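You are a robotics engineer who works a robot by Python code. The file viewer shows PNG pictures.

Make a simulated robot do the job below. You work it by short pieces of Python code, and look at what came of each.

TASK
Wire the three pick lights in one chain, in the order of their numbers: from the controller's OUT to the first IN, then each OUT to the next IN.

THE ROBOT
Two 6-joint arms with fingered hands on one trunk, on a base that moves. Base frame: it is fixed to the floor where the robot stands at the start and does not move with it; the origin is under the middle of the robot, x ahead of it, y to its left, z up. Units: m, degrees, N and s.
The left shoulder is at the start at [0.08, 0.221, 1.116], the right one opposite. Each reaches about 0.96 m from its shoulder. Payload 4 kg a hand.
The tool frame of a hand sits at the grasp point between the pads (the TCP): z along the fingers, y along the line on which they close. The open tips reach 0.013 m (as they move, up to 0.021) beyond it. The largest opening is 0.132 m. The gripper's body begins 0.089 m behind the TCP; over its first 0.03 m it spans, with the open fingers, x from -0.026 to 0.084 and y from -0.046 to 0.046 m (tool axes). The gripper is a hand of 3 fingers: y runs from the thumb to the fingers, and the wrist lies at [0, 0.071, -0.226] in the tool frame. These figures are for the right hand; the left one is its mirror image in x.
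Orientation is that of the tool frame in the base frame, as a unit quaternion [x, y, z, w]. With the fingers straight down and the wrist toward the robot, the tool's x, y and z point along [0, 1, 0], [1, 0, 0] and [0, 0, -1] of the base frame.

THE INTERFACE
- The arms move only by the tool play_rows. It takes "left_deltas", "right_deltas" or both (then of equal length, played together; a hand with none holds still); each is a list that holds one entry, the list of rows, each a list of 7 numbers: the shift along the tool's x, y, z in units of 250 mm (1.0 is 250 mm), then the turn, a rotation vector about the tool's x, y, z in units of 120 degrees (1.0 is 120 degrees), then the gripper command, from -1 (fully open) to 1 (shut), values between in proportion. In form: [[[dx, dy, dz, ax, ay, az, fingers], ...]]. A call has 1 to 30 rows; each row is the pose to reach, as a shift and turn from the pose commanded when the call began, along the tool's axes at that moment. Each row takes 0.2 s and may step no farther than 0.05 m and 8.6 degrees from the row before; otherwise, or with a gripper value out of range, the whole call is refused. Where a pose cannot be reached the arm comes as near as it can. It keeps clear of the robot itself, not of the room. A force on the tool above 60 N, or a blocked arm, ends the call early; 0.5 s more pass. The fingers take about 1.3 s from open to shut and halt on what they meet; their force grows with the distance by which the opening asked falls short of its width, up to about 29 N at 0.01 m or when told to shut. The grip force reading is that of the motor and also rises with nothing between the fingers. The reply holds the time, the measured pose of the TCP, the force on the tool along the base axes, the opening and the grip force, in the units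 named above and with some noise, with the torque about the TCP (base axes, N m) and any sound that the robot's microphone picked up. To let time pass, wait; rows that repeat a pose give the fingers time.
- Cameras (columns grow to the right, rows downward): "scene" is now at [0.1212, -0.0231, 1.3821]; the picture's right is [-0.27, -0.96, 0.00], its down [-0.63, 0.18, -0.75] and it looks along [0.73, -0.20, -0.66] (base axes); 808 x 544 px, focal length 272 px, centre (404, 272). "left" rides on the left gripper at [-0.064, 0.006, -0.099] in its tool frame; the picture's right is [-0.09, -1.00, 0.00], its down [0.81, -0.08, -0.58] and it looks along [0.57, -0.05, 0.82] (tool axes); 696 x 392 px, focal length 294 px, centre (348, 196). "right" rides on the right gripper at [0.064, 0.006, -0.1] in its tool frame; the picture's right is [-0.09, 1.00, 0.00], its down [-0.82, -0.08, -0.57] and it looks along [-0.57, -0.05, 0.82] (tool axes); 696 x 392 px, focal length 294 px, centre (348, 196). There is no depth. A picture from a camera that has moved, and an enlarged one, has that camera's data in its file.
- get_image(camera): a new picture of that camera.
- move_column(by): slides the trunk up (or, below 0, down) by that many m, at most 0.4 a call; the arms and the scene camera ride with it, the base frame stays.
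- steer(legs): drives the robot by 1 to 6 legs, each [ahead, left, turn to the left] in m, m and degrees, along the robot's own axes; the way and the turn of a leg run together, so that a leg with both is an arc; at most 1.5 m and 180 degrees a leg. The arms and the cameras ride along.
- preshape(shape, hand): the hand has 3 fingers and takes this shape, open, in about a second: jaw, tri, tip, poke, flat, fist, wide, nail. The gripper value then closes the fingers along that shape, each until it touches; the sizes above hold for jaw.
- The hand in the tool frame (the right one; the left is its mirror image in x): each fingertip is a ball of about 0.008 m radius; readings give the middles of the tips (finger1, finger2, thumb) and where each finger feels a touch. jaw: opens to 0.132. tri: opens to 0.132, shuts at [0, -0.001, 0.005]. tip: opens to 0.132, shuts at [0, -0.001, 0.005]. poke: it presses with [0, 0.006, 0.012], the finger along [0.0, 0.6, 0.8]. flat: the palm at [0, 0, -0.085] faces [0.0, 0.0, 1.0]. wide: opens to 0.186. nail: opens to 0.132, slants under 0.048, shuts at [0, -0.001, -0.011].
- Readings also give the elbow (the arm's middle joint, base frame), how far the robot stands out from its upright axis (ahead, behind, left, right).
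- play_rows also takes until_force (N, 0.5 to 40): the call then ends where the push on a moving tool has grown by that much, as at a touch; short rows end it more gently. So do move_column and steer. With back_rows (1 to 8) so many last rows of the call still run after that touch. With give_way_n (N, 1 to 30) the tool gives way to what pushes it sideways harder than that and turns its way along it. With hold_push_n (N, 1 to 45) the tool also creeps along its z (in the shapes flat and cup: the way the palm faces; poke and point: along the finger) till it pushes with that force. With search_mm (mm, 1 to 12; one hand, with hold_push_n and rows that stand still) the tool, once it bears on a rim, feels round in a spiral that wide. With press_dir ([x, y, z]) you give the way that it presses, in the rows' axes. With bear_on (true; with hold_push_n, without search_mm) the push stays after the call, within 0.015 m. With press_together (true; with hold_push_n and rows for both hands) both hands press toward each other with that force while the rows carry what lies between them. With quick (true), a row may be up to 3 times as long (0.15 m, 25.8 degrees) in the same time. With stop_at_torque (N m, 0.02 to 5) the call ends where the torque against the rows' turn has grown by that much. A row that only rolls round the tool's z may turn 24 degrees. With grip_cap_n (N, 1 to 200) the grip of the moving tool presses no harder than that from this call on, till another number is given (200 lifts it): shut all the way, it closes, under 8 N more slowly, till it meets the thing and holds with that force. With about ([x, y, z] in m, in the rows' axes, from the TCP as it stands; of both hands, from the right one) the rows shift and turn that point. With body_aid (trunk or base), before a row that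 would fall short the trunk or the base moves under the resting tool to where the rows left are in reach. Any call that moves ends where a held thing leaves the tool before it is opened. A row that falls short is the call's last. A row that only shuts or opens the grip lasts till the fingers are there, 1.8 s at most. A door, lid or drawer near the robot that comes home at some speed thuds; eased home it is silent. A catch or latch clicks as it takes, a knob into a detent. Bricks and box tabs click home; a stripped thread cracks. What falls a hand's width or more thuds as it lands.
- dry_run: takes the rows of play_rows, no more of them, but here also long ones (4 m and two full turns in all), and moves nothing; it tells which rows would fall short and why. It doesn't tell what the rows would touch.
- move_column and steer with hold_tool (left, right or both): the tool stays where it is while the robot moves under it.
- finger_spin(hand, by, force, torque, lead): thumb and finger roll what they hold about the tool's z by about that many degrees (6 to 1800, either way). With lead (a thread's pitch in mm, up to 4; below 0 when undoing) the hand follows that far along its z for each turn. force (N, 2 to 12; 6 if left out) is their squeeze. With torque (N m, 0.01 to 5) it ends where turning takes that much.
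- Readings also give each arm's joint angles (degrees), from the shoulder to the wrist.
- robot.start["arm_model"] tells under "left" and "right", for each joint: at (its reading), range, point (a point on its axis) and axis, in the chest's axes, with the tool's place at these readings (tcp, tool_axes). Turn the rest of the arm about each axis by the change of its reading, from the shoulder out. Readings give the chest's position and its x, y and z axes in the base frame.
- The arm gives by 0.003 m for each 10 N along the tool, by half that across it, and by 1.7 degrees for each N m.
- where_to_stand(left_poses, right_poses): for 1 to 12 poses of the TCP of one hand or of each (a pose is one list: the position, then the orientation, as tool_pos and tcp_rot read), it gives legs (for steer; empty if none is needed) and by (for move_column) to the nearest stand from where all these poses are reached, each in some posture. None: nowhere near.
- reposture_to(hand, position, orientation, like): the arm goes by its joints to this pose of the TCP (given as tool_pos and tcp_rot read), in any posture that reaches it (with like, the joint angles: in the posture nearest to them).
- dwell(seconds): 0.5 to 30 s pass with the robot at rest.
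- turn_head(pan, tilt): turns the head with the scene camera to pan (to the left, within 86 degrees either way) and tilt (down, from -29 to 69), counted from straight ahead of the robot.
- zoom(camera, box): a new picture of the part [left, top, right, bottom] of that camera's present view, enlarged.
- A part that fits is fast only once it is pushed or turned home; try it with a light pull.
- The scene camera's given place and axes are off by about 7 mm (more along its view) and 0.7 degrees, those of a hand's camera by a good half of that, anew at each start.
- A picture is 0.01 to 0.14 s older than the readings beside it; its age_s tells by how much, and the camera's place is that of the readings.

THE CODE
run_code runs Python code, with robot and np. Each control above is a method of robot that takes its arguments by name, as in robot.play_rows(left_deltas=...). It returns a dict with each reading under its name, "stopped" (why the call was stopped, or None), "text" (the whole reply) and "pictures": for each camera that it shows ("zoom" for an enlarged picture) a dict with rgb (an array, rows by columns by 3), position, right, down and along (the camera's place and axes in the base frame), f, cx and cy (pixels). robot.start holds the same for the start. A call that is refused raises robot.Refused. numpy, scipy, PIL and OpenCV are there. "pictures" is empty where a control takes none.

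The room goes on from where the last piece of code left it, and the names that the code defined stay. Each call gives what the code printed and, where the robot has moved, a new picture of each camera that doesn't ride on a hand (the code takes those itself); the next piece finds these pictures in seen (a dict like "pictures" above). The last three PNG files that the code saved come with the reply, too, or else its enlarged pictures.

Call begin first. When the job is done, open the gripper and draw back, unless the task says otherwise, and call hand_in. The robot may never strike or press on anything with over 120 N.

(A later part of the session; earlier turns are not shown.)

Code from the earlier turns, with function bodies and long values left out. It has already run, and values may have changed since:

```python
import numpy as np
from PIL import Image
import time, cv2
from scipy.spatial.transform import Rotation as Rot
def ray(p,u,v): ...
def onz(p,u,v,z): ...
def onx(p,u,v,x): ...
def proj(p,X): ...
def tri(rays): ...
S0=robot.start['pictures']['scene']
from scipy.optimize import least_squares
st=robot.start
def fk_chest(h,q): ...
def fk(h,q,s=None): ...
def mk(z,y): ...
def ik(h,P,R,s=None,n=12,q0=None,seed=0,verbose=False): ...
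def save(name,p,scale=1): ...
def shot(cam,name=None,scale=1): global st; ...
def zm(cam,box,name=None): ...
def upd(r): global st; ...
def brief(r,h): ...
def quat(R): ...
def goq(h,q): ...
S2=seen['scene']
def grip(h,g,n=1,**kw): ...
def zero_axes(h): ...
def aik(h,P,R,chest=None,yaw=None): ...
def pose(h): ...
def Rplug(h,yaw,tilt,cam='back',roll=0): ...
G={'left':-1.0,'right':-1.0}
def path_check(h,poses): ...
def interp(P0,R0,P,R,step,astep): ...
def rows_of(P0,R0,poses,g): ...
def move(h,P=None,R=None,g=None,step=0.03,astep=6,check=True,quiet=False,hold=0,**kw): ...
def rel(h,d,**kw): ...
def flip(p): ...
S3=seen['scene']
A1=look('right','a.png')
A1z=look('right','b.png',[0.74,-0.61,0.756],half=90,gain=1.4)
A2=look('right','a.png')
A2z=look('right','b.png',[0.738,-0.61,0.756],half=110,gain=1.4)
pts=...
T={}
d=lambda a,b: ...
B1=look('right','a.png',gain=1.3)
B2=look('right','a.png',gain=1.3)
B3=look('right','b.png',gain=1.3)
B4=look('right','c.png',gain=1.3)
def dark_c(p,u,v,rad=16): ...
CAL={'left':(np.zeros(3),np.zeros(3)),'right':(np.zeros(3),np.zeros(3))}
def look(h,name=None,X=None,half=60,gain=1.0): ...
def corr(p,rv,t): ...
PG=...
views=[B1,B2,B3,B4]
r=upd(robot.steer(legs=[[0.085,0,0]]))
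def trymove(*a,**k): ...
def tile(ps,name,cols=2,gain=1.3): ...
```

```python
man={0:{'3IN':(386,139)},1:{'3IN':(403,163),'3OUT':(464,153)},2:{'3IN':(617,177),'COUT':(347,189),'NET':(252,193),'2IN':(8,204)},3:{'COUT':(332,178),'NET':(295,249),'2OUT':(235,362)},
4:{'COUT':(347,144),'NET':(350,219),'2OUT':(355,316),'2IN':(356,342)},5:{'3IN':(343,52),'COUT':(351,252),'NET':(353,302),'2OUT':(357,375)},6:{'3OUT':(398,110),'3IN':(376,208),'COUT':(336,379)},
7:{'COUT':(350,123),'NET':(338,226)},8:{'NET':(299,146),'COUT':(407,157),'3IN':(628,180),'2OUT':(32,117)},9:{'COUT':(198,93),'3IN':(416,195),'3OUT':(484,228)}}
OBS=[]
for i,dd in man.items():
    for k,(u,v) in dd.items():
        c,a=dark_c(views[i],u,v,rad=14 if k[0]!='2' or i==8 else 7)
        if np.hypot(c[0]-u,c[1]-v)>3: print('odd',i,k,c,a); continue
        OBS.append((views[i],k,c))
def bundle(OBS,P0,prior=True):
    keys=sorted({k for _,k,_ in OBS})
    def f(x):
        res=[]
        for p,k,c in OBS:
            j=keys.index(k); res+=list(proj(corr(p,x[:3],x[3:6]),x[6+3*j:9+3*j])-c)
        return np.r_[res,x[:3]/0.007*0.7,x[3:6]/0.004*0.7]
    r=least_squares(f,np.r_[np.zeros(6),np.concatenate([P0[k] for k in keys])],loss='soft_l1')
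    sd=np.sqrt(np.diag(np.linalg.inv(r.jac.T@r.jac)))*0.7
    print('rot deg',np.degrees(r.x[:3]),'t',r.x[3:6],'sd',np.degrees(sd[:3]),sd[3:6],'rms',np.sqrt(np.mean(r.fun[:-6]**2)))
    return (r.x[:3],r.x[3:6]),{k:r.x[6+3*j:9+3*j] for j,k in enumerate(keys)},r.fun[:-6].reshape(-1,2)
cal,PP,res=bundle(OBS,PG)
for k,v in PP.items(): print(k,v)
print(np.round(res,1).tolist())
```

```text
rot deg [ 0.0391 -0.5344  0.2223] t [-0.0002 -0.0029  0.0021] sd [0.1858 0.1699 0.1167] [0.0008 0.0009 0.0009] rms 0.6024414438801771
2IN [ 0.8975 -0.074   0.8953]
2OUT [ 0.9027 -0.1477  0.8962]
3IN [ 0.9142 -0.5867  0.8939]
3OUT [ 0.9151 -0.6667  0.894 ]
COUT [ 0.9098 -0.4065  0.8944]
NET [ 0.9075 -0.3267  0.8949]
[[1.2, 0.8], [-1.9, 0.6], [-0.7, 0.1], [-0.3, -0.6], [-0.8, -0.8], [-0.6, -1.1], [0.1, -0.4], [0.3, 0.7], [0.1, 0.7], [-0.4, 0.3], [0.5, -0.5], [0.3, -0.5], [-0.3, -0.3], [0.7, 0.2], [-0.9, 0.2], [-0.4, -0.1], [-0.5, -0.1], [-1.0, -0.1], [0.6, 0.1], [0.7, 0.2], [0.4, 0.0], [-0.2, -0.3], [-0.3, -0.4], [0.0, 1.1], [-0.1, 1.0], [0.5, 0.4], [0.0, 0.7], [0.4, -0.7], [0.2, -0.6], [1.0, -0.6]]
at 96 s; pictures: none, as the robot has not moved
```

```python
CAL['right']=cal; PG.update(PP)
PG['2OUT']=np.array([0.902,-0.147,0.8948]);PG['2IN']=np.array([0.900,-0.067,0.8948]);PG['1OUT']=np.array([0.895,0.113,0.8948]);PG['1IN']=np.array([0.893,0.193,0.8948])
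move('right',[0.66,-0.58,0.98],Rplug('right',0,25,'back'))
move('left',[0.80,0.17,0.90],Rplug('left',0,20,'back'))
L0=look('left',None)
Lg=look('left','b.png',[0.80,0.18,0.783],half=110,gain=1.6)
lv=[]
for P,yaw,tilt,roll in (([0.79,0.16,0.89],2,45,0),([0.79,0.20,0.90],2,20,-85),([0.79,0.10,0.91],2,40,-75),([0.79,0.0,0.90],2,25,-80),([0.79,-0.06,0.89],2,45,0),([0.79,0.05,0.89],15,45,20)):
    if trymove('left',P,Rplug('left',yaw,tilt,'back',roll=roll)): lv.append(look('left'))
tile(lv,'a.png',gain=1.6)
```

```text
right t 98.1 stop None pos [0.6617, -0.5796, 0.9791] F [-0.9, 0.0, 0.0] w 0.1317 gf 0.3 q [5.7, -2.3, 0.0, 133.6, -38.9, -100.2, -102.6]
left t 100.2 stop None pos [0.8002, 0.1695, 0.8998] F [-0.1, 0.1, -0.3] w 0.132 gf 0.1 q [14.8, 20.8, 0.0, 90.0, -33.1, -81.0, -103.2]
left t 101.6 stop None pos [0.7886, 0.16, 0.8914] F [-0.1, 0.6, 0.7] w 0.132 gf 0.0 q [16.7, 5.3, 0.0, 100.5, -32.8, -57.9, -84.5]
skip path margin -999 jump 999 q [  40.8   45.2    0.    33.    36.2  -85.3 -117.4]
left t 104.7 stop None pos [0.7909, 0.1005, 0.908] F [-0.2, 0.2, 0.7] w 0.132 gf 0.0 q [34.3, 17.7, 0.0, 79.4, 37.7, -85.1, -87.9]
left t 106.0 stop None pos [0.7898, -0.0002, 0.9004] F [-0.4, -0.3, 0.0] w 0.132 gf 0.1 q [25.5, 19.4, 0.0, 74.3, 41.0, -90.3, -91.3]
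left t 109.4 stop None pos [0.7908, -0.0605, 0.8897] F [-0.3, -0.1, 0.0] w 0.132 gf 0.0 q [-14.7, 3.6, 0.0, 102.5, -50.8, -78.5, -60.8]
left t 110.7 stop None pos [0.7882, 0.0494, 0.8898] F [-0.1, 0.0, 0.3] w 0.132 gf 0.0 q [-9.9, 6.9, 0.0, 92.8, -71.1, -81.5, -58.7]
at 111 s; pictures: scene, b.png, a.png
```

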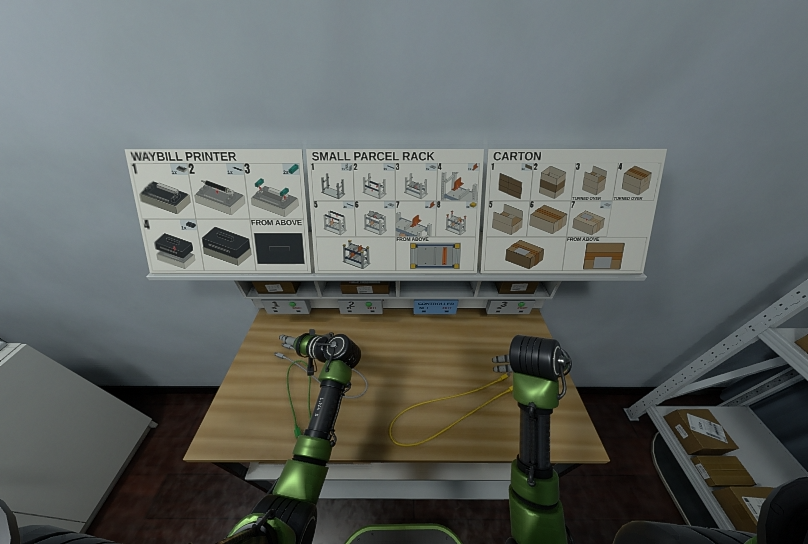

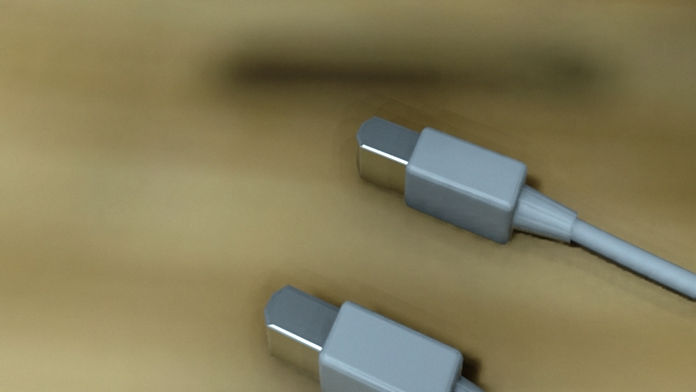

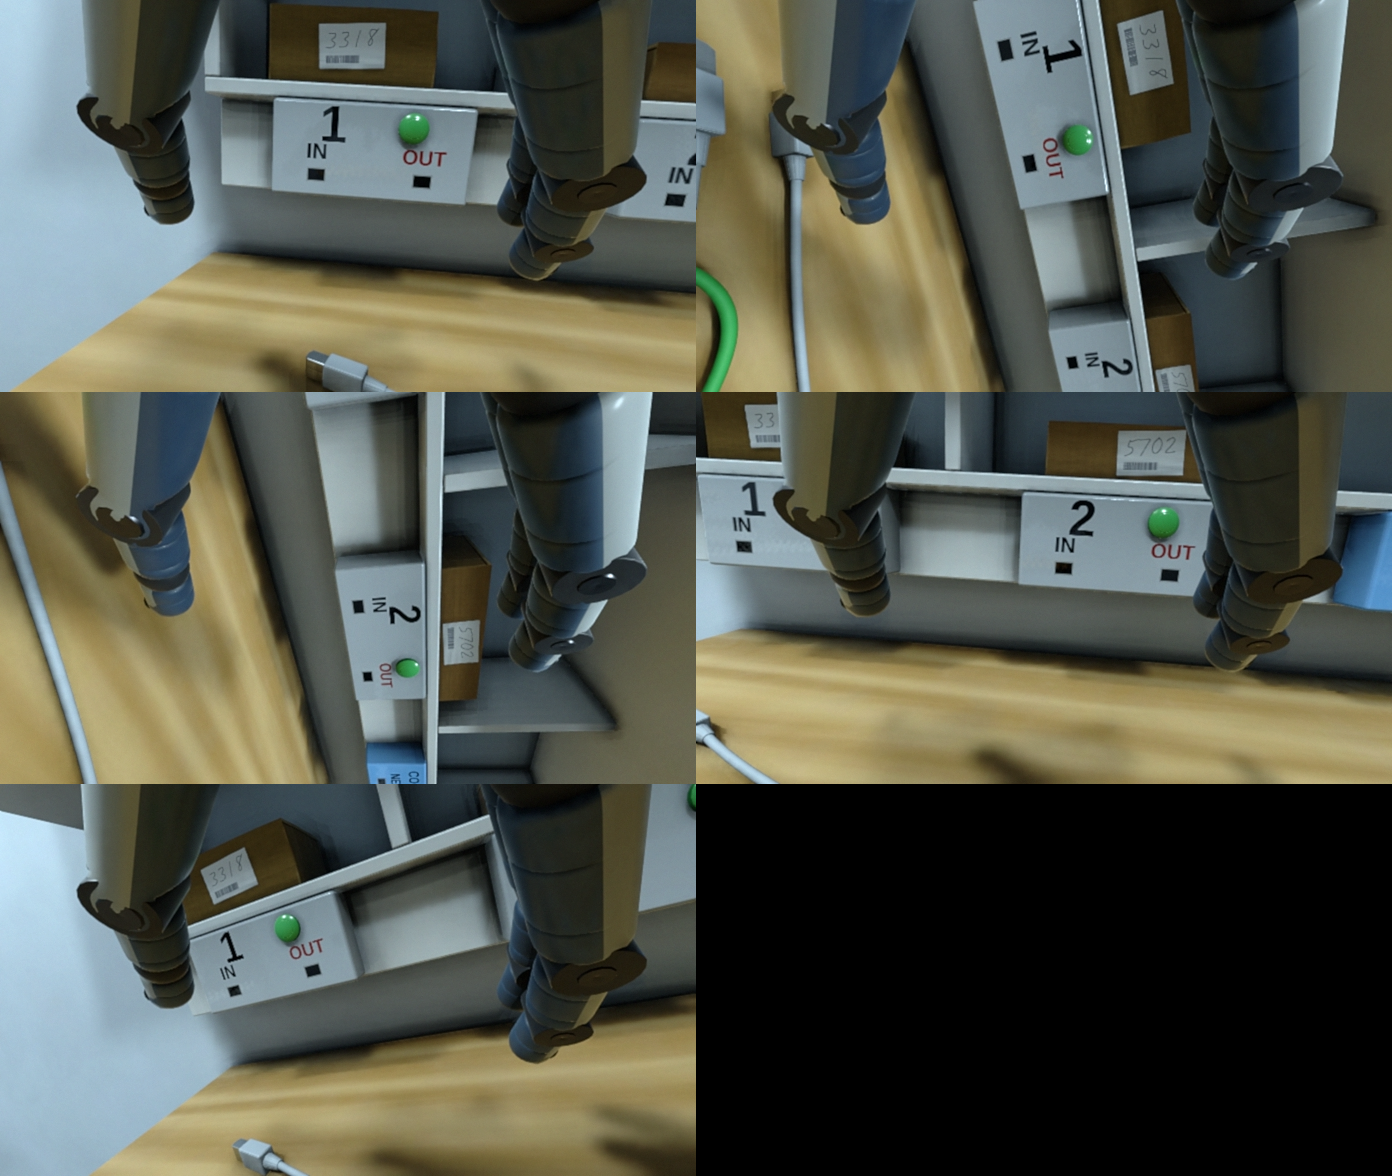

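```python
manL={0:{'1IN':(316,174),'1OUT':(422,182),'2IN':(675,200)},1:{'1IN':(310,49),'1OUT':(334,163),'2IN':(376,362)},2:{'2IN':(358,214),'2OUT':(367,284)},3:{'1IN':(48,154),'2IN':(368,176),'2OUT':(473,183)},4:{'1IN':(235,207),'1OUT':(313,186)}}
OBSL=[]
for i,dd in manL.items():
    for k,(u,v) in dd.items():
        c,a=dark_c(lv[i],u,v,rad=13)
        if np.hypot(c[0]-u,c[1]-v)>3: print('odd',i,k,c,a); continue
        OBSL.append((lv[i],k,c))
calL,PL,res=bundle(OBSL,PG)
for k,v in PL.items(): print(k,v)
print(np.round(res,1).tolist())
CAL['left']=calL
move('left',[0.66,0.03,0.90],Rplug('left',0,15,'back'))
move('left',[0.60,0.02,0.85],Rplug('left',-30,5,'back'))
Lg1=look('left','a.png',gain=1.6)
Lg2=look('left','b.png',[0.56,0.02,0.783],half=130,gain=1.6)
```

```text
rot deg [ 0.4727  0.6038 -0.1355] t [ 0.0019 -0.0029  0.0046] sd [0.37   0.24   0.1287] [0.0011 0.0016 0.0024] rms 0.3338462746034014
1IN [0.8989 0.1915 0.8939]
1OUT [0.9008 0.1117 0.8943]
2IN [ 0.9067 -0.0685  0.8949]
2OUT [ 0.91   -0.1493  0.8951]
[[-0.4, -0.2], [0.0, -0.1], [0.3, 0.2], [0.4, 0.3], [0.3, -0.1], [0.1, -1.0], [-0.5, 0.3], [-0.4, 0.0], [-0.0, 0.1], [0.0, -0.4], [0.0, -0.3], [0.0, 0.5], [0.1, 0.4]]
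left t 112.6 stop None pos [0.6616, 0.0291, 0.8999] F [0.0, -1.5, 0.4] w 0.132 gf 0.1 q [-0.8, 0.5, 0.0, 117.8, -40.4, -99.4, -99.2]
left t 114.4 stop None pos [0.5997, 0.0205, 0.8494] F [0.9, 0.3, 0.2] w 0.132 gf 0.0 q [1.4, -9.9, 0.0, 120.8, -30.1, -83.5, -126.1]
at 114 s; pictures: scene, a.png, b.png
```

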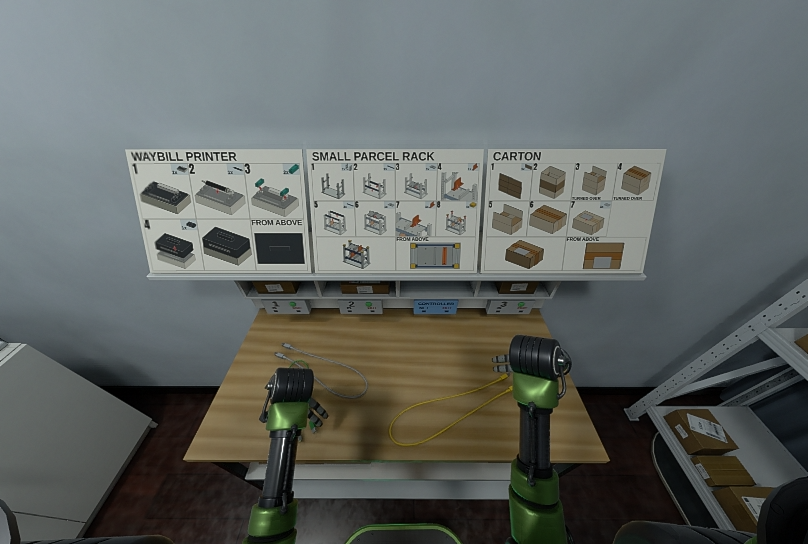

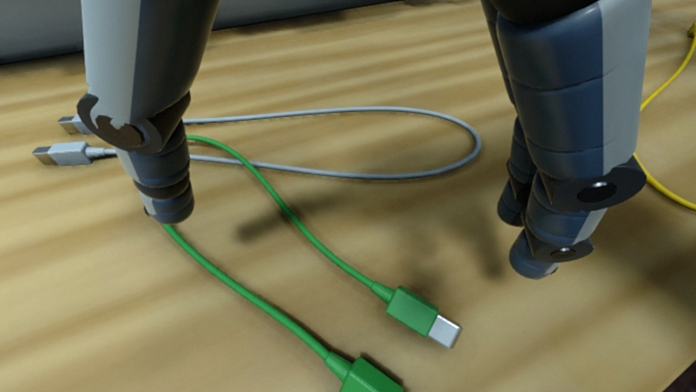

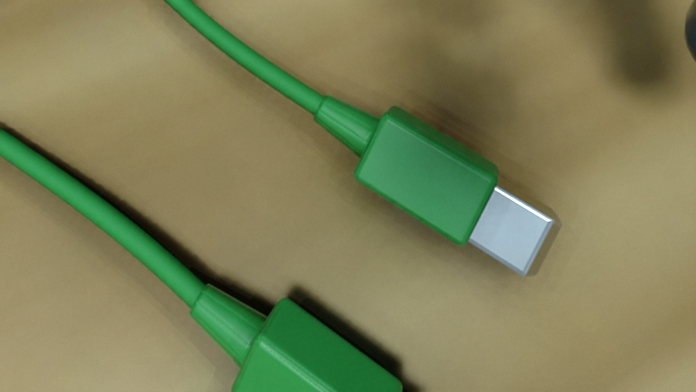

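```python
move('left',[0.585,0.02,0.825],Rplug('left',10,12,'back'))
Lg3=look('left','a.png',[0.555,0.02,0.783],half=170,gain=1.6)
Sg=look('scene','b.png',[0.57,0.02,0.783],half=40,gain=1.5)
move('left',[0.57,0.02,0.825],Rplug('left',55,10,'back'))
Lg4=look('left','c.png',[0.555,0.02,0.783],half=170,gain=1.6)
```

```text
left t 116.4 stop None pos [0.5856, 0.0209, 0.826] F [-0.1, -0.2, -0.3] w 0.132 gf 0.0 q [-3.6, -10.5, 0.0, 116.5, -42.4, -100.4, -83.7]
Traceback (most recent call last):
  File "code29", line 5, in <module>
    move('left',[0.57,0.02,0.825],Rplug('left',55,10,'back'))
    ~~~~^^^^^^^^^^^^^^^^^^^^^^^^^^^^^^^^^^^^^^^^^^^^^^^^^^^^^
  File "code16", line 23, in move
    if w<0.5 or j>35: raise RuntimeError(f'path margin {w} jump {j} q {q}')
                      ^^^^^^^^^^^^^^^^^^^^^^^^^^^^^^^^^^^^^^^^^^^^^^^^^^^^^
RuntimeError: path margin -15.2 jump 4.700000000000003 q [  -2.5   -1.7    0.   107.7  -38.5 -130.2  -50. ]
at 116 s; pictures: scene, a.png, b.png
```

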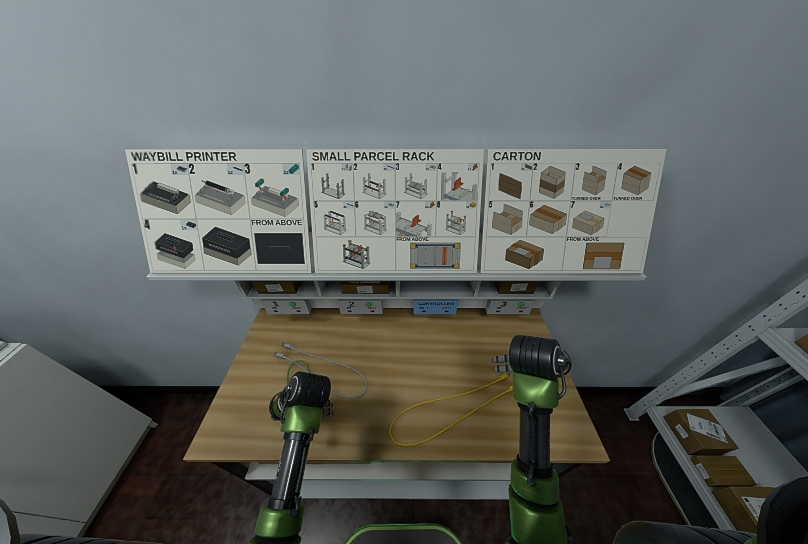

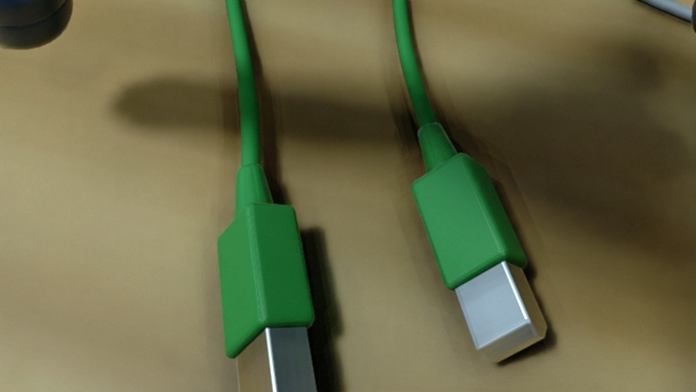

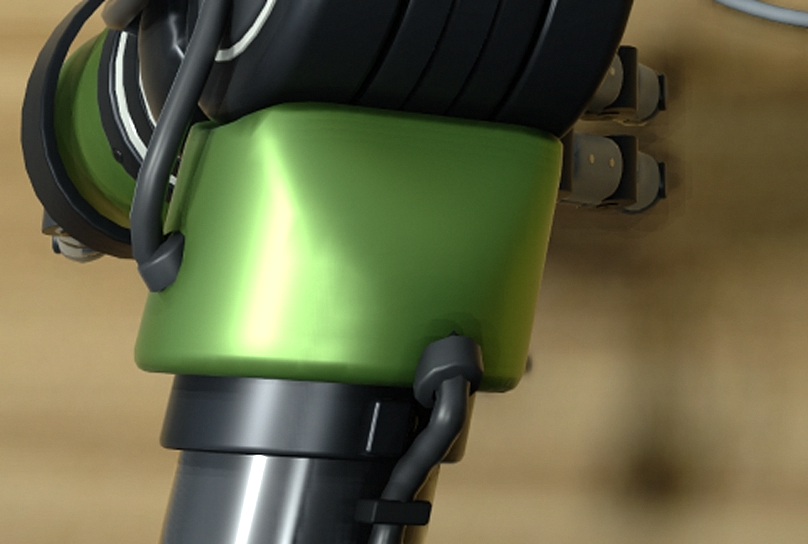

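```python
PG.update(PL)
move('left',[0.62,0.10,0.95],Rplug('left',0,20,'back'))
def best(h,P,R,ch):
    s=aik(h,P,R,chest=ch,yaw=2.3)
    s=[t for t in s if t[1][5]<0] or s
    return (float(s[0][0]),s[0][1].round().astype(int).tolist()) if s else None
for cz in (1.24,1.30,1.36):
  for by in (-0.3,-0.4,-0.5,-0.6):
    ch=[0.175,by,cz]
    print(cz,by,'Lpick',best('left',[0.725,-0.585,0.79],Rplug('left',-62,12),ch),'Rpick',best('right',[0.69,-0.605,0.79],Rplug('right',-62,12),ch),'COUT',best('right',[0.885,-0.4065,0.894],Rplug('right',1.6,14,roll=90),ch))
```

```text
left t 118.1 stop None pos [0.619, 0.0986, 0.9497] F [-0.6, 0.6, -0.1] w 0.132 gf 0.1 q [12.5, -3.8, 0.0, 130.7, -33.7, -95.6, -110.6]
1.24 -0.3 Lpick (35.3, [-54, 45, 0, 52, -38, -80, -95]) Rpick (-24.8, [4, 17, 0, 99, -45, -140, -54]) COUT (21.0, [13, 34, 0, 64, 50, -94, -82])
1.24 -0.4 Lpick (30.1, [-47, 31, 0, 77, -35, -85, -107]) Rpick (-31.7, [-8, 18, 0, 98, -39, -147, -40]) COUT (27.5, [3, 32, 0, 68, 48, -88, -75])
1.24 -0.5 Lpick (29.2, [-39, 21, 0, 93, -31, -86, -116]) Rpick (-35.6, [-20, 22, 0, 91, -28, -151, -22]) COUT (35.3, [-7, 34, 0, 65, 46, -80, -69])
1.24 -0.6 Lpick (30.6, [-29, 13, 0, 104, -26, -84, -126]) Rpick (-34.9, [-29, 29, 0, 80, -14, -150, -2]) COUT (44.4, [-16, 38, 0, 57, 44, -71, -65])
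1.3 -0.3 Lpick (37.1, [-54, 47, 0, 39, -40, -71, -88]) Rpick (-17.8, [4, 14, 0, 92, -38, -133, -45]) COUT (27.7, [13, 35, 0, 53, 50, -87, -90])
1.3 -0.4 Lpick (37.6, [-47, 30, 0, 69, -36, -77, -101]) Rpick (-24.0, [-8, 16, 0, 91, -32, -139, -31]) COUT (34.2, [3, 32, 0, 57, 49, -81, -83])
1.3 -0.5 Lpick (37.1, [-39, 19, 0, 86, -32, -78, -111]) Rpick (-27.2, [-20, 20, 0, 84, -22, -142, -15]) COUT (42.4, [-7, 34, 0, 54, 48, -73, -77])
1.3 -0.6 Lpick (39.2, [-29, 11, 0, 97, -27, -76, -122]) Rpick (-26.0, [-29, 28, 0, 73, -11, -141, 2]) COUT (41.9, [-16, 40, 0, 44, 48, -63, -74])
1.36 -0.3 Lpick None Rpick (-9.9, [4, 14, 0, 84, -34, -125, -38]) COUT (32.8, [13, 39, 0, 35, 51, -78, -101])
1.36 -0.4 Lpick (45.9, [-47, 30, 0, 58, -38, -69, -95]) Rpick (-15.6, [-8, 15, 0, 82, -27, -131, -24]) COUT (38.7, [3, 36, 0, 41, 52, -73, -93])
1.36 -0.5 Lpick (45.3, [-39, 18, 0, 77, -34, -70, -106]) Rpick (-18.0, [-20, 20, 0, 75, -18, -133, -10]) COUT (34.6, [-7, 38, 0, 37, 52, -64, -88])
1.36 -0.6 Lpick (47.8, [-29, 10, 0, 89, -28, -67, -117]) Rpick (-16.0, [-29, 28, 0, 62, -9, -131, 4]) COUT None
at 118 s; pictures: scene
```

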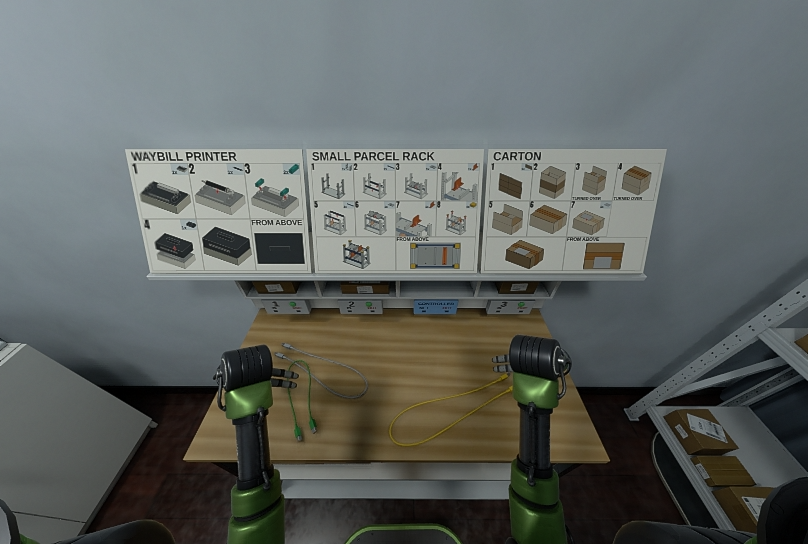

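```python
for cz in (1.36,1.40,1.44):
  for bx in (0.10,0.175):
    print(cz,bx,[(by,(lambda b:b and (b[0],b[1][3],b[1][5]))(best('right',[0.69,-0.605,0.79],Rplug('right',-62,12),[bx,by,cz]))) for by in (-0.05,-0.1,-0.15,-0.2,-0.27)])
# re-triangulate the far plug with the calibrated camera
A1c,A2c,A2f,A1f=[corr(p,*CAL['right']) for p in (A1z,A2z,A2,A1)]
for k,(a,b) in pts.items():
    T[k],e=tri([ray(A1c,*a),ray(A2c,*b)]); print(k,T[k],round(e[0],4))
for k,(a,b) in {'bRR':((197,314),(253,366)),'bRL':((132,265),(255,329)),'bRRb':((205,363),(262,380))}.items():
    T[k],e=tri([ray(A1c,*a),ray(A2f,*b)]); print(k,T[k],round(e[0],4))
print('metal w',d('mCR','mCL'),'h',d('mCR','mCRb'),'tip w',d('mTR','mTL'),'body w',d('bFR','bFL'),d('bRR','bRL'),'h',d('bFR','bFRb'),d('bRR','bRRb'),'len',d('bFR','bRR'),d('bFL','bRL'),'nose',np.linalg.norm((T['mTR']+T['mTL']-T['bFR']-T['bFL'])/2))
zt=T['bFR'][2]
for uv in [(383,298),(403,310),(351,343),(372,359)]: print(onz(A1f,*uv,zt))
```

```text
1.36 0.1 [(-0.05, (17.1, 41, -98)), (-0.1, (11.2, 50, -104)), (-0.15, (6.3, 57, -109)), (-0.2, (2.1, 61, -113)), (-0.27, (-3.0, 64, -118))]
1.36 0.175 [(-0.05, (11.2, 66, -104)), (-0.1, (6.4, 73, -109)), (-0.15, (2.0, 77, -113)), (-0.2, (-2.3, 81, -117)), (-0.27, (-7.8, 83, -123))]
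1.4 0.1 [(-0.05, (18.6, 21, -87)), (-0.1, (18.5, 38, -96)), (-0.15, (13.0, 46, -102)), (-0.2, (8.5, 52, -106)), (-0.27, (3.4, 55, -112))]
1.4 0.175 [(-0.05, (16.9, 58, -98)), (-0.1, (11.9, 65, -103)), (-0.15, (7.4, 70, -108)), (-0.2, (3.2, 74, -112)), (-0.27, (-2.2, 76, -117))]
1.44 0.1 [(-0.05, None), (-0.1, None), (-0.15, (22.2, 30, -93)), (-0.2, (16.6, 38, -98)), (-0.27, (11.2, 43, -104))]
1.44 0.175 [(-0.05, (23.6, 47, -91)), (-0.1, (18.1, 55, -97)), (-0.15, (13.4, 61, -102)), (-0.2, (9.2, 65, -106)), (-0.27, (3.9, 68, -111))]
mCR [ 0.732  -0.6087  0.7962] 0.0006
mTR [ 0.7347 -0.6093  0.7957] 0.0004
mTL [ 0.7373 -0.6079  0.7954] 0.0002
mCL [ 0.7388 -0.6053  0.7958] 0.0003
mCRb [ 0.7323 -0.6088  0.7834] 0.0004
bFR [ 0.7257 -0.5993  0.797 ] 0.0005
bFL [ 0.7344 -0.5946  0.797 ] 0.0005
bFRb [ 0.7259 -0.5993  0.7827] 0.0004
bRR [ 0.7155 -0.5799  0.7961] 0.0004
bRL [ 0.7242 -0.575   0.7967] 0.0004
bRRb [ 0.7157 -0.5792  0.7831] 0.0002
metal w 7.6 h 12.8 tip w 3.0 body w 9.9 10.0 h 14.2 13.0 len 21.9 22.1 nose 0.013218641394713241
[ 0.6991 -0.613   0.797 ]
[ 0.6909 -0.6179  0.797 ]
[ 0.6885 -0.5927  0.797 ]
[ 0.6801 -0.5974  0.797 ]
at 118 s; pictures: none, as the robot has not moved
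```

```python
r=upd(robot.move_column(by=0.075)); r=upd(robot.steer(legs=[[0.0,0.11,0]])); print(r['stopped'],r['robot x, y, heading'],r['chest position'])
def gw(w): return float(np.clip(1-2*w/0.132,-1,1))
BL,BW,BH,NL,NW,NH=0.023,0.0102,0.0146,0.0135,0.0078,0.012   # body length, thin, broad; nose length, thin, broad
def plugR(yaw,pitch=0,roll=0):
    """columns: axis, thin direction, broad direction (roll 0 = standing on its narrow side)"""
    return (Rot.from_euler('z',yaw,degrees=True)*Rot.from_euler('y',-pitch,degrees=True)*Rot.from_euler('x',roll,degrees=True)).as_matrix()
def box_edges(x0,x1,w,hh):
    c=[np.array([x,y,z]) for x in (x0,x1) for y in (-w/2,w/2) for z in (-hh/2,hh/2)]
    return [(c[i],c[j]) for i in range(8) for j in range(i) if bin(i^j).count('1')==1]
def overlay(p,name,plug=None,tips=None,gain=1.5,pts=(),port=None,scale=1):
    im=np.clip(p['rgb'].astype(float)*gain,0,255).astype(np.uint8).copy()
    if scale!=1: im=cv2.resize(im,None,fx=scale,fy=scale,interpolation=cv2.INTER_CUBIC)
    I=lambda X:tuple(int(round(a*16)) for a in np.clip(proj(p,X)*scale-.5,-5000,5000))
    if plug is not None:
        F,R=plug  # F = middle of the body's front face
        for a,b in box_edges(-BL,0,BW,BH)+box_edges(0,NL,NW,NH): cv2.line(im,I(F+R@a),I(F+R@b),(255,0,255),1,cv2.LINE_AA,4)
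    if tips is not None:
        P,R=p['tool']
        for t in tips:
            X=P+R@np.array(t); rr=p['f']*0.008/((X-p['position'])@p['along'])*scale; cv2.circle(im,I(X),int(rr*16),(0,255,255),1,cv2.LINE_AA,4)
    for X in pts: cv2.circle(im,I(X),40,(255,0,0),1,cv2.LINE_AA,4)
    Image.fromarray(im).save(name)
yawB=-62.5; FB=np.array([0.695,-0.6155,0.7897]); RB=plugR(yawB)
Rg=Rplug('right',yawB,12); Pg=FB-RB[:,0]*0.015
move('right',[0.68,-0.59,0.92],Rplug('right',-35,15),g=gw(0.03))
move('right',Pg+[0,0,0.045],Rg)
p1=look('right'); overlay(p1,'a.png',(FB,RB),st['right_fingertips'],scale=2)
print(st['right_fingertips'])
```

```text
None [0.1662, -0.1627, 2.2] [0.167, -0.164, 1.4397]
right t 124.4 stop None pos [0.679, -0.5878, 0.9212] F [0.4, -0.2, 0.0] w 0.0298 gf 0.1 q [17.7, 8.8, 0.0, 98.6, -43.9, -104.2, -77.4]
right t 125.8 stop None pos [0.6894, -0.6035, 0.8353] F [0.6, 0.1, -0.2] w 0.0297 gf 0.2 q [19.4, 18.6, 0.0, 71.3, -37.2, -110.1, -47.5]
[[0.012, 0.0228, 0.0057], [-0.0115, 0.023, 0.0054], [-0.0002, -0.0241, 0.0032]]
at 126 s; pictures: scene, a.png
```

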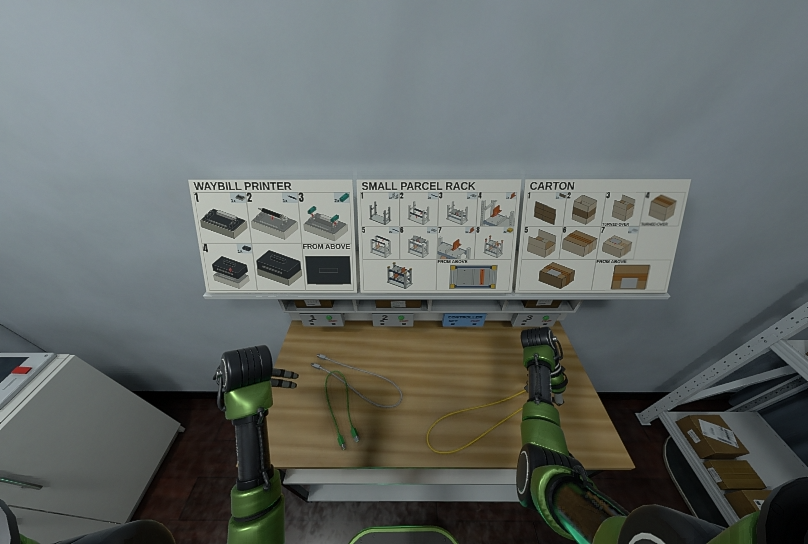

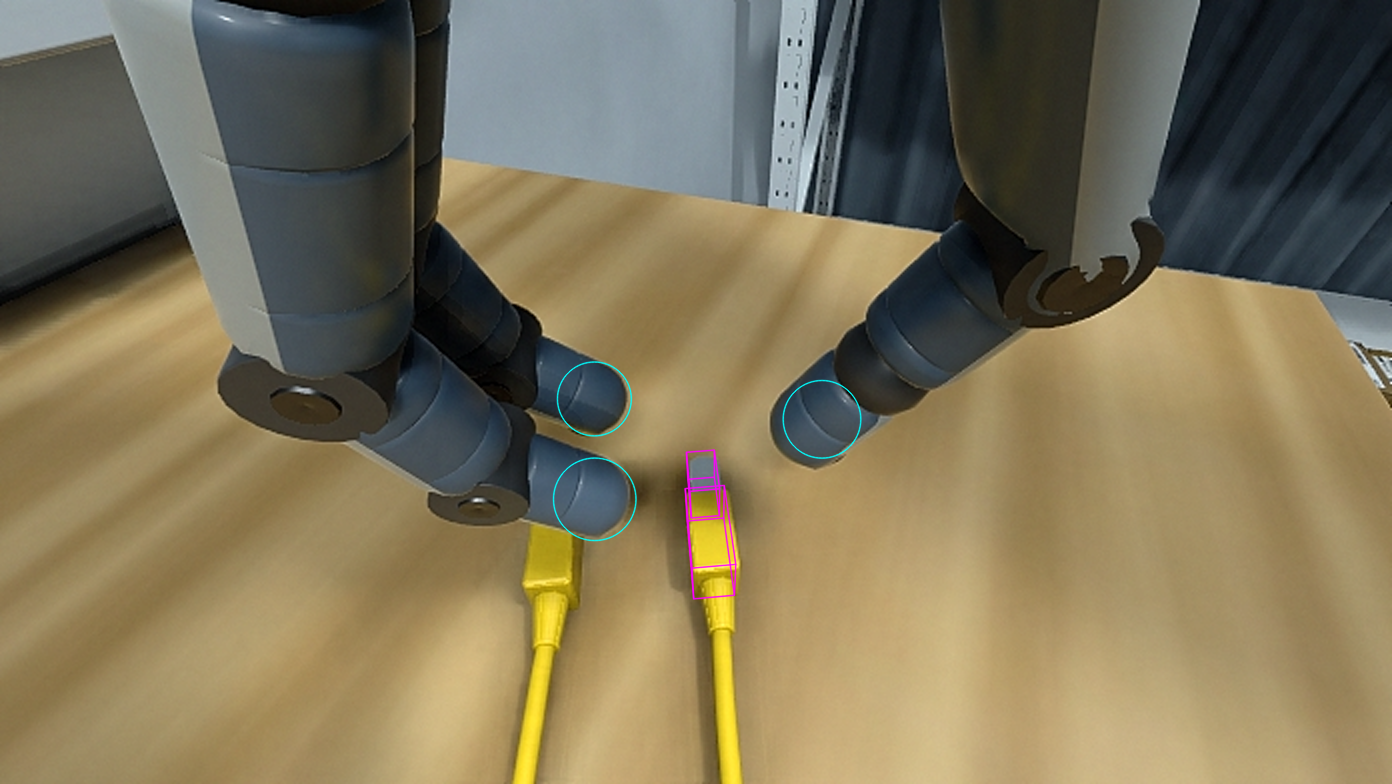

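```python
def setw(h,w,n=2,**kw):
    G[h]=gw(w); return grip(h,G[h],n,**kw)
setw('right',0.022)
Pg=FB-RB[:,0]*0.0152; Pg[2]=0.812
move('right',Pg,Rg,step=0.01)
r=move('right',Pg-[0,0,0.022],Rg,step=0.002,until_force=2.5)
print(r['text'])
p2=look('right',None,FB-RB[:,0]*0.01,half=110); overlay(p2,'a.png',(FB,RB),st['right_fingertips'],scale=1.5)
```

```text
right t 127.8 stop None pos [0.6887, -0.601, 0.8099] F [-0.7, 0.1, -0.2] w 0.0228 gf 0.1 q [19.3, 18.9, 0.0, 66.7, -35.9, -106.7, -44.2]
right t 130.1 stop stopped in row 9 (right hand): the force on the tool changed by as much as was asked; the commanded pose now lies on the row's line, as far along as the tool got pos [0.6872, -0.6013, 0.7974] F [-0.1, 0.7, 0.6] w 0.0228 gf 0.1 q [19.2, 19.3, 0.0, 63.8, -35.8, -104.6, -42.4]
clock: 130.1
left_tool_pos: [0.615, 0.2102, 1.0244]
left_tcp_rot: [0.985, -0.001, 0.173, 0.001]
left_wrist_force: [-0.7, -0.1, 0.1]
left_ft_torque: [0.03, 0.04, -0.01]
left_gripper_width: 0.132
left_finger_force: 0.0
left_shape: jaw
left_fingertips: [[-0.0117, 0.0738, 0.0048], [0.0121, 0.0739, 0.0054], [0.0007, -0.0744, 0.0038]]
left_joint angles: [12.5, -3.8, 0.0, 130.7, -33.8, -95.5, -110.5]
left_elbow: [0.2501, 0.0632, 1.0623]
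right_tool_pos: [0.6872, -0.6013, 0.7974]
right_tcp_rot: [0.517, 0.849, -0.057, 0.091]
right_wrist_force: [-0.1, 0.7, 0.6]
right_ft_torque: [0.02, -0.04, 0.01]
right_gripper_width: 0.0228
right_finger_force: 0.1
right_shape: jaw
right_fingertips: [[0.0126, 0.0193, 0.0054], [-0.012, 0.0192, 0.0052], [-0.0003, -0.0196, 0.0043]]
right_touch: [[0.0156, 0.0184, 0.0139], -, -]
right_joint angles: [19.2, 19.3, 0.0, 63.8, -35.8, -104.6, -42.4]
right_elbow: [0.4054, -0.4257, 1.0974]
right joints allow a turn about the tool's z of: [220.0, -120.0]
trunk travel left (down, up): [-0.692, 0.148]
robot x, y, heading: [0.1662, -0.1627, 2.2]
stands out: [0.61, 0.29, 0.442, 0.487]
chest position: [0.1693, -0.1625, 1.4384]
chest axes: [[0.9993, 0.0376, -0.0021], [-0.0376, 0.9993, 0.0004], [0.0022, -0.0003, 1.0]]
head pan, tilt: [-0.1, 42.1]
stopped in row 9 (right hand): the force on the tool changed by as much as was asked; the commanded pose now lies on the row's line, as far along as the tool got
at 130 s; pictures: scene, a.png
```

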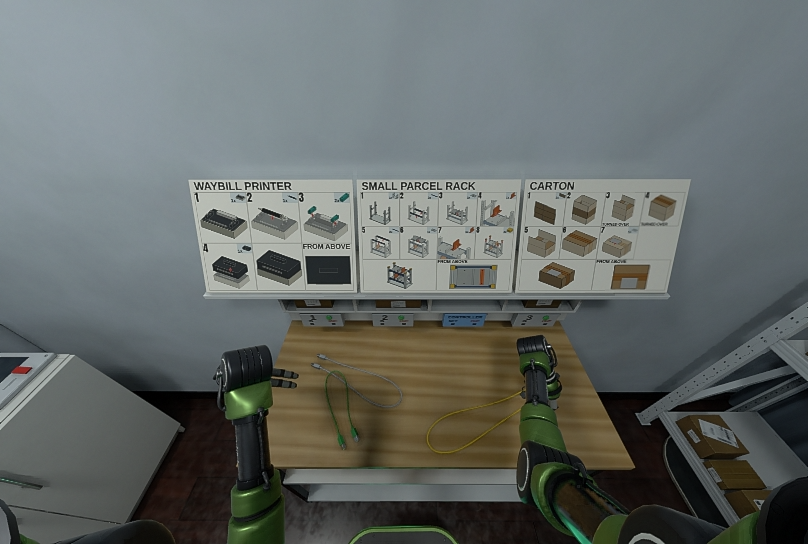

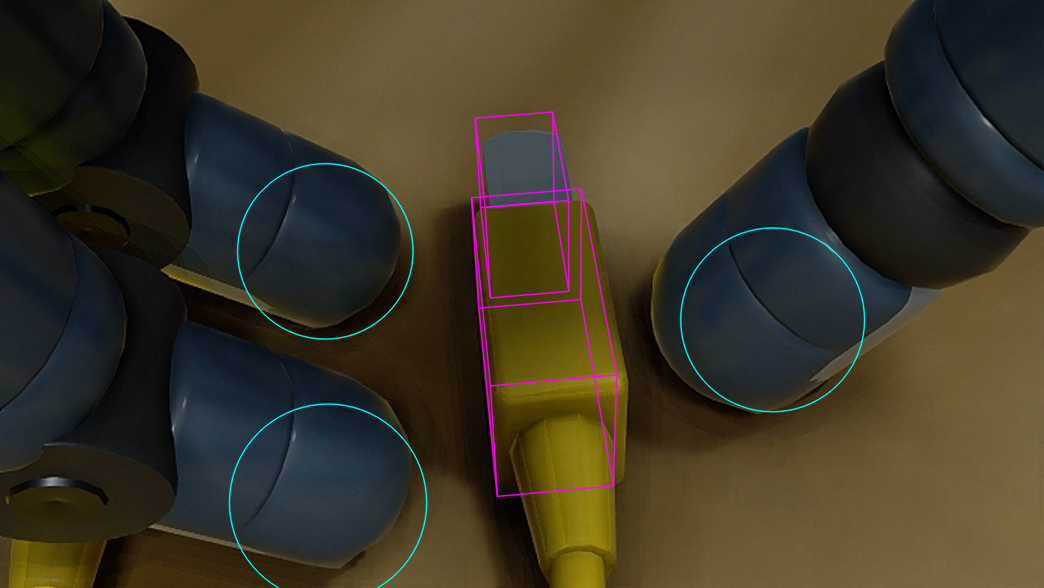

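```python
P,R=pose('right')
move('right',P+[0,0,0.0005]+RB[:,0]*0.0005,Rg,quiet=True)
G['right']=1.0
r=grip('right',1.0,3,grip_cap_n=12)
brief(r,'right'); print(r['right_fingertips'],r.get('right_touch'))
p3=look('right',None,FB-RB[:,0]*0.01,half=110); overlay(p3,'a.png',(FB,RB),st['right_fingertips'],scale=1.5)
```

```text
right t 132.2 stop None pos [0.6878, -0.6031, 0.797] F [0.3, 0.0, 1.0] w 0.0087 gf 11.5 q [19.5, 19.5, 0.0, 63.7, -35.6, -104.6, -42.9]
[[0.0121, 0.0113, 0.0051], [-0.0116, 0.0125, 0.0041], [-0.0004, -0.0113, 0.0024]] [[0.0103, 0.0054, 0.0053], [-0.0127, 0.0064, 0.0054], [0.0005, -0.0058, 0.0042]]
at 132 s; pictures: scene, a.png
```

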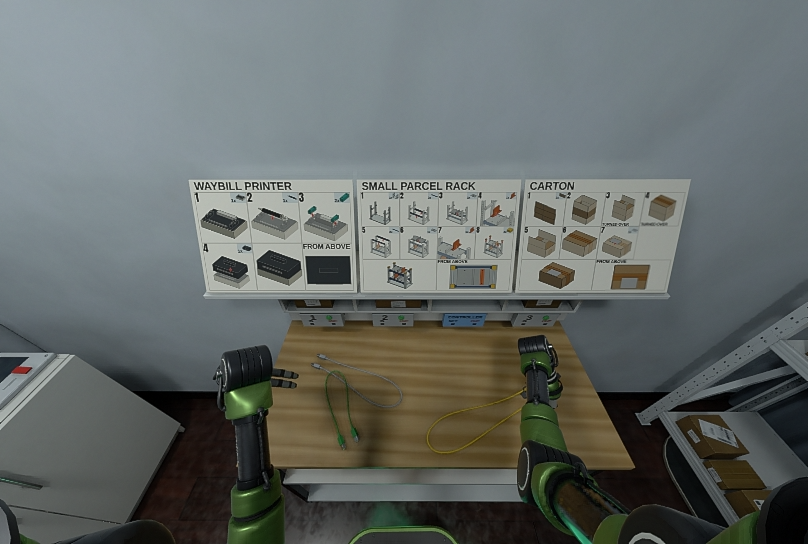

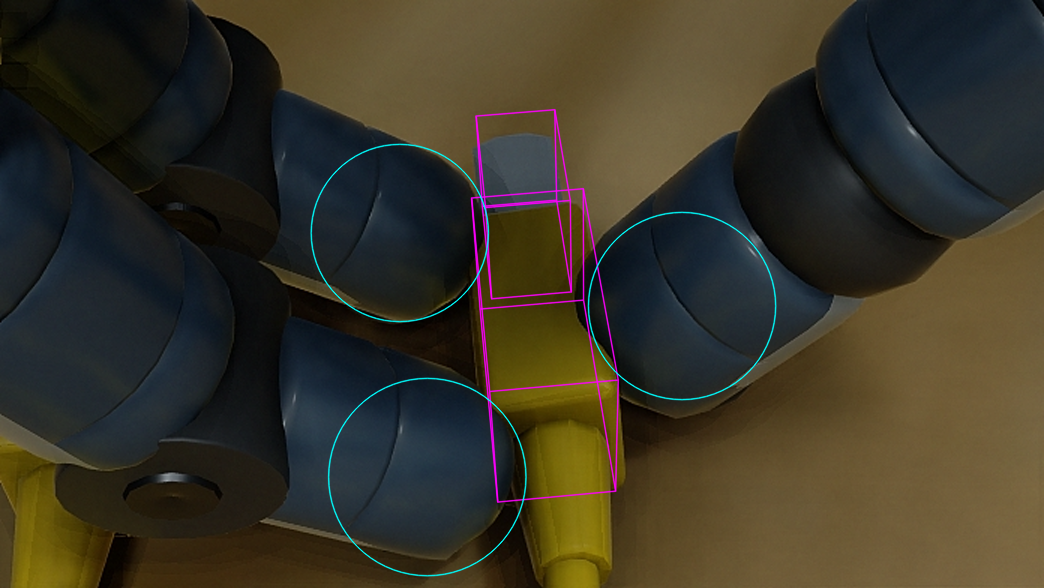

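```python
P,R=pose('right'); HB=(R.T@(FB-RB[:,0]*0.001-P),R.T@RB)   # plug in the tool frame
def inhand(h,H):
    P,R=pose(h); return P+R@H[0],R@H[1]
r=move('right',P+[0,0,0.04],Rg,step=0.008); print(r['right_fingertips'],r.get('right_touch'))
pl=inhand('right',HB)
p3=look('right',None,pl[0]-pl[1][:,0]*0.01,half=110); overlay(p3,'a.png',pl,st['right_fingertips'],scale=1.5)
look('scene','b.png',[0.66,-0.48,0.8],half=100,gain=1.4);
```

```text
right t 134.1 stop None pos [0.6882, -0.6024, 0.8376] F [0.6, -0.3, -1.0] w 0.0086 gf 12.3 q [19.3, 18.1, 0.0, 72.4, -37.3, -110.6, -47.2]
[[0.0121, 0.0113, 0.0051], [-0.0116, 0.0125, 0.0041], [-0.0004, -0.0113, 0.0024]] [[0.0095, 0.0051, 0.0047], [-0.0123, 0.0063, 0.0042], [0.0002, -0.0055, 0.0045]]
at 134 s; pictures: scene, a.png, b.png
```

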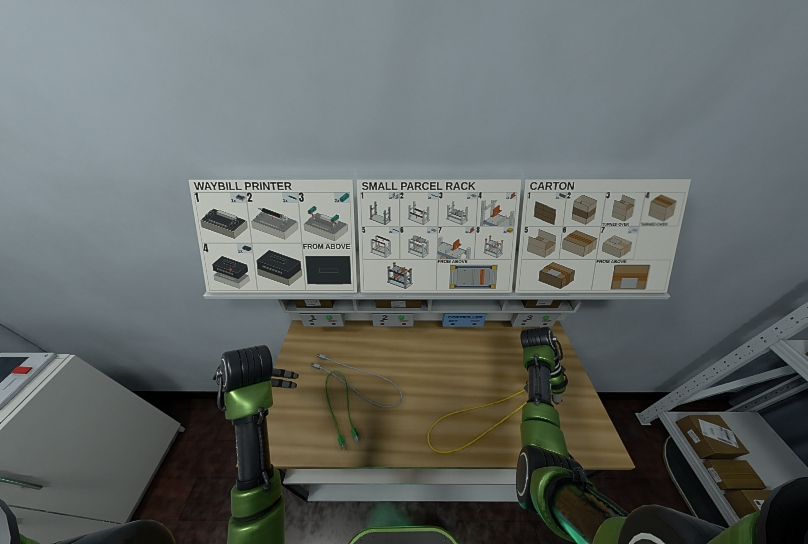

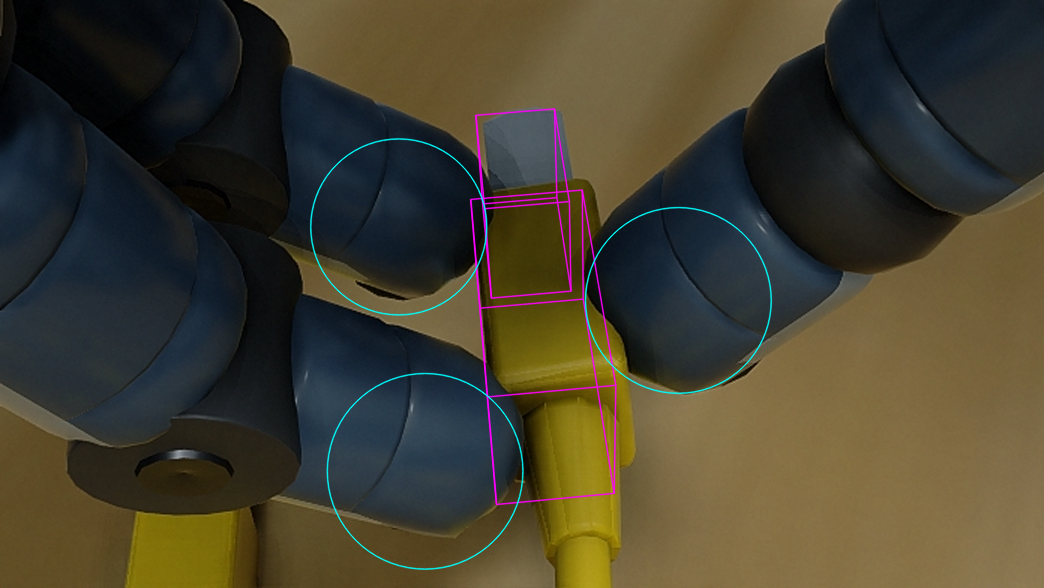

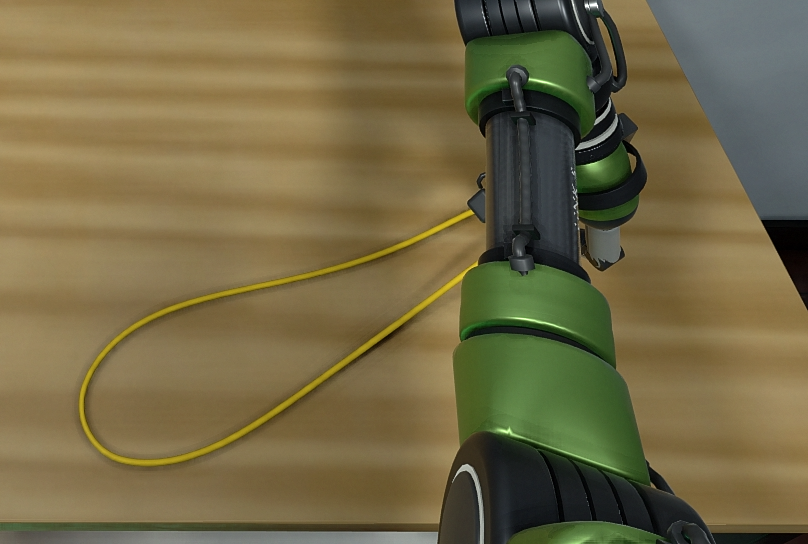

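```python
r=move('right',[0.60,-0.76,0.86],Rplug('right',-55,12),step=0.015)
print(r.get('right_touch'))
look('scene','b.png',[0.64,-0.55,0.8],half=110,gain=1.4);
```

```text
right t 137.1 stop None pos [0.5993, -0.7595, 0.8586] F [-0.6, -0.3, 0.0] w 0.0085 gf 12.1 q [40.8, 15.5, 0.0, 79.8, -41.4, -95.7, -73.3]
[[0.0098, 0.0044, 0.0052], [-0.0105, 0.0063, 0.005], [0.0, -0.005, 0.0043]]
at 137 s; pictures: scene, b.png
```

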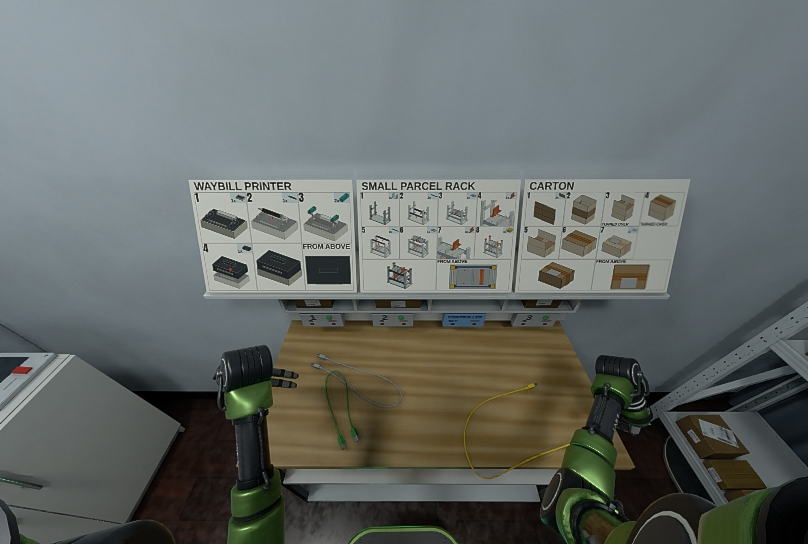

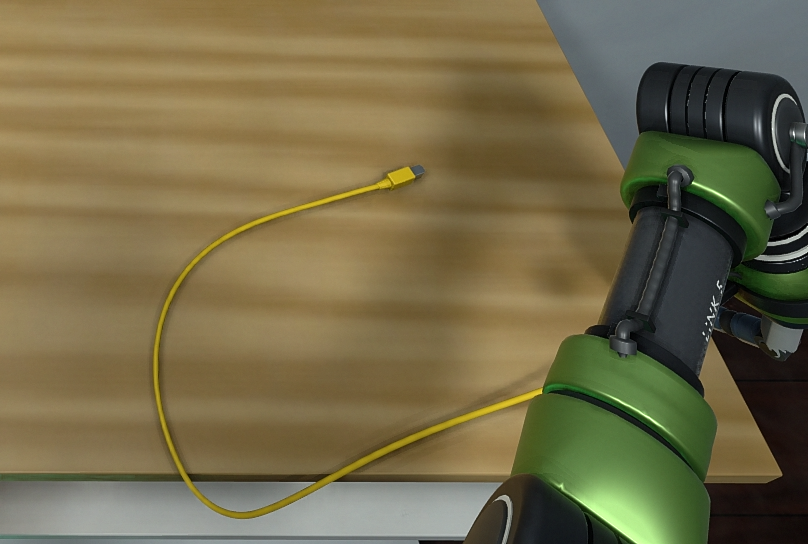

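```python
Sb=look('scene','a.png',[0.72,-0.58,0.79],half=22,gain=1.4)
for cz in (1.40,1.44):
  for by in (-0.35,-0.42,-0.5):
    ch=[0.175,by,cz]
    print(cz,by,'Lpick',best('left',[0.715,-0.585,0.797],Rplug('left',-68,12),ch),'Rhold',best('right',[0.6,-0.76,0.86],Rplug('right',-55,12),ch),best('right',[0.65,-0.82,0.86],Rplug('right',-55,12,roll=20),ch))
```

```text
1.4 -0.35 Lpick (36.9, [-51, 38, 0, 39, -41, -59, -89]) Rhold (-2.4, [19, 1, 0, 104, -43, -117, -64]) (10.5, [34, 6, 0, 100, -23, -104, -67])
1.4 -0.42 Lpick (52.7, [-46, 26, 0, 60, -36, -62, -99]) Rhold (-9.3, [9, -1, 0, 106, -42, -124, -56]) (6.2, [25, 1, 0, 106, -24, -109, -59])
1.4 -0.5 Lpick (52.6, [-39, 16, 0, 74, -32, -62, -109]) Rhold (-16.9, [-4, -1, 0, 106, -38, -132, -44]) (1.4, [13, -2, 0, 110, -23, -114, -48])
1.44 -0.35 Lpick None Rhold (2.6, [19, 1, 0, 98, -41, -112, -59]) (16.5, [34, 5, 0, 94, -23, -98, -64])
1.44 -0.42 Lpick (47.2, [-46, 28, 0, 49, -39, -56, -94]) Rhold (-4.2, [9, -2, 0, 100, -39, -119, -50]) (12.3, [25, 0, 0, 100, -23, -103, -56])
1.44 -0.5 Lpick (58.7, [-39, 18, 0, 66, -34, -56, -104]) Rhold (-11.5, [-4, -2, 0, 100, -34, -126, -39]) (7.5, [13, -3, 0, 104, -22, -108, -45])
at 137 s; pictures: a.png
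```

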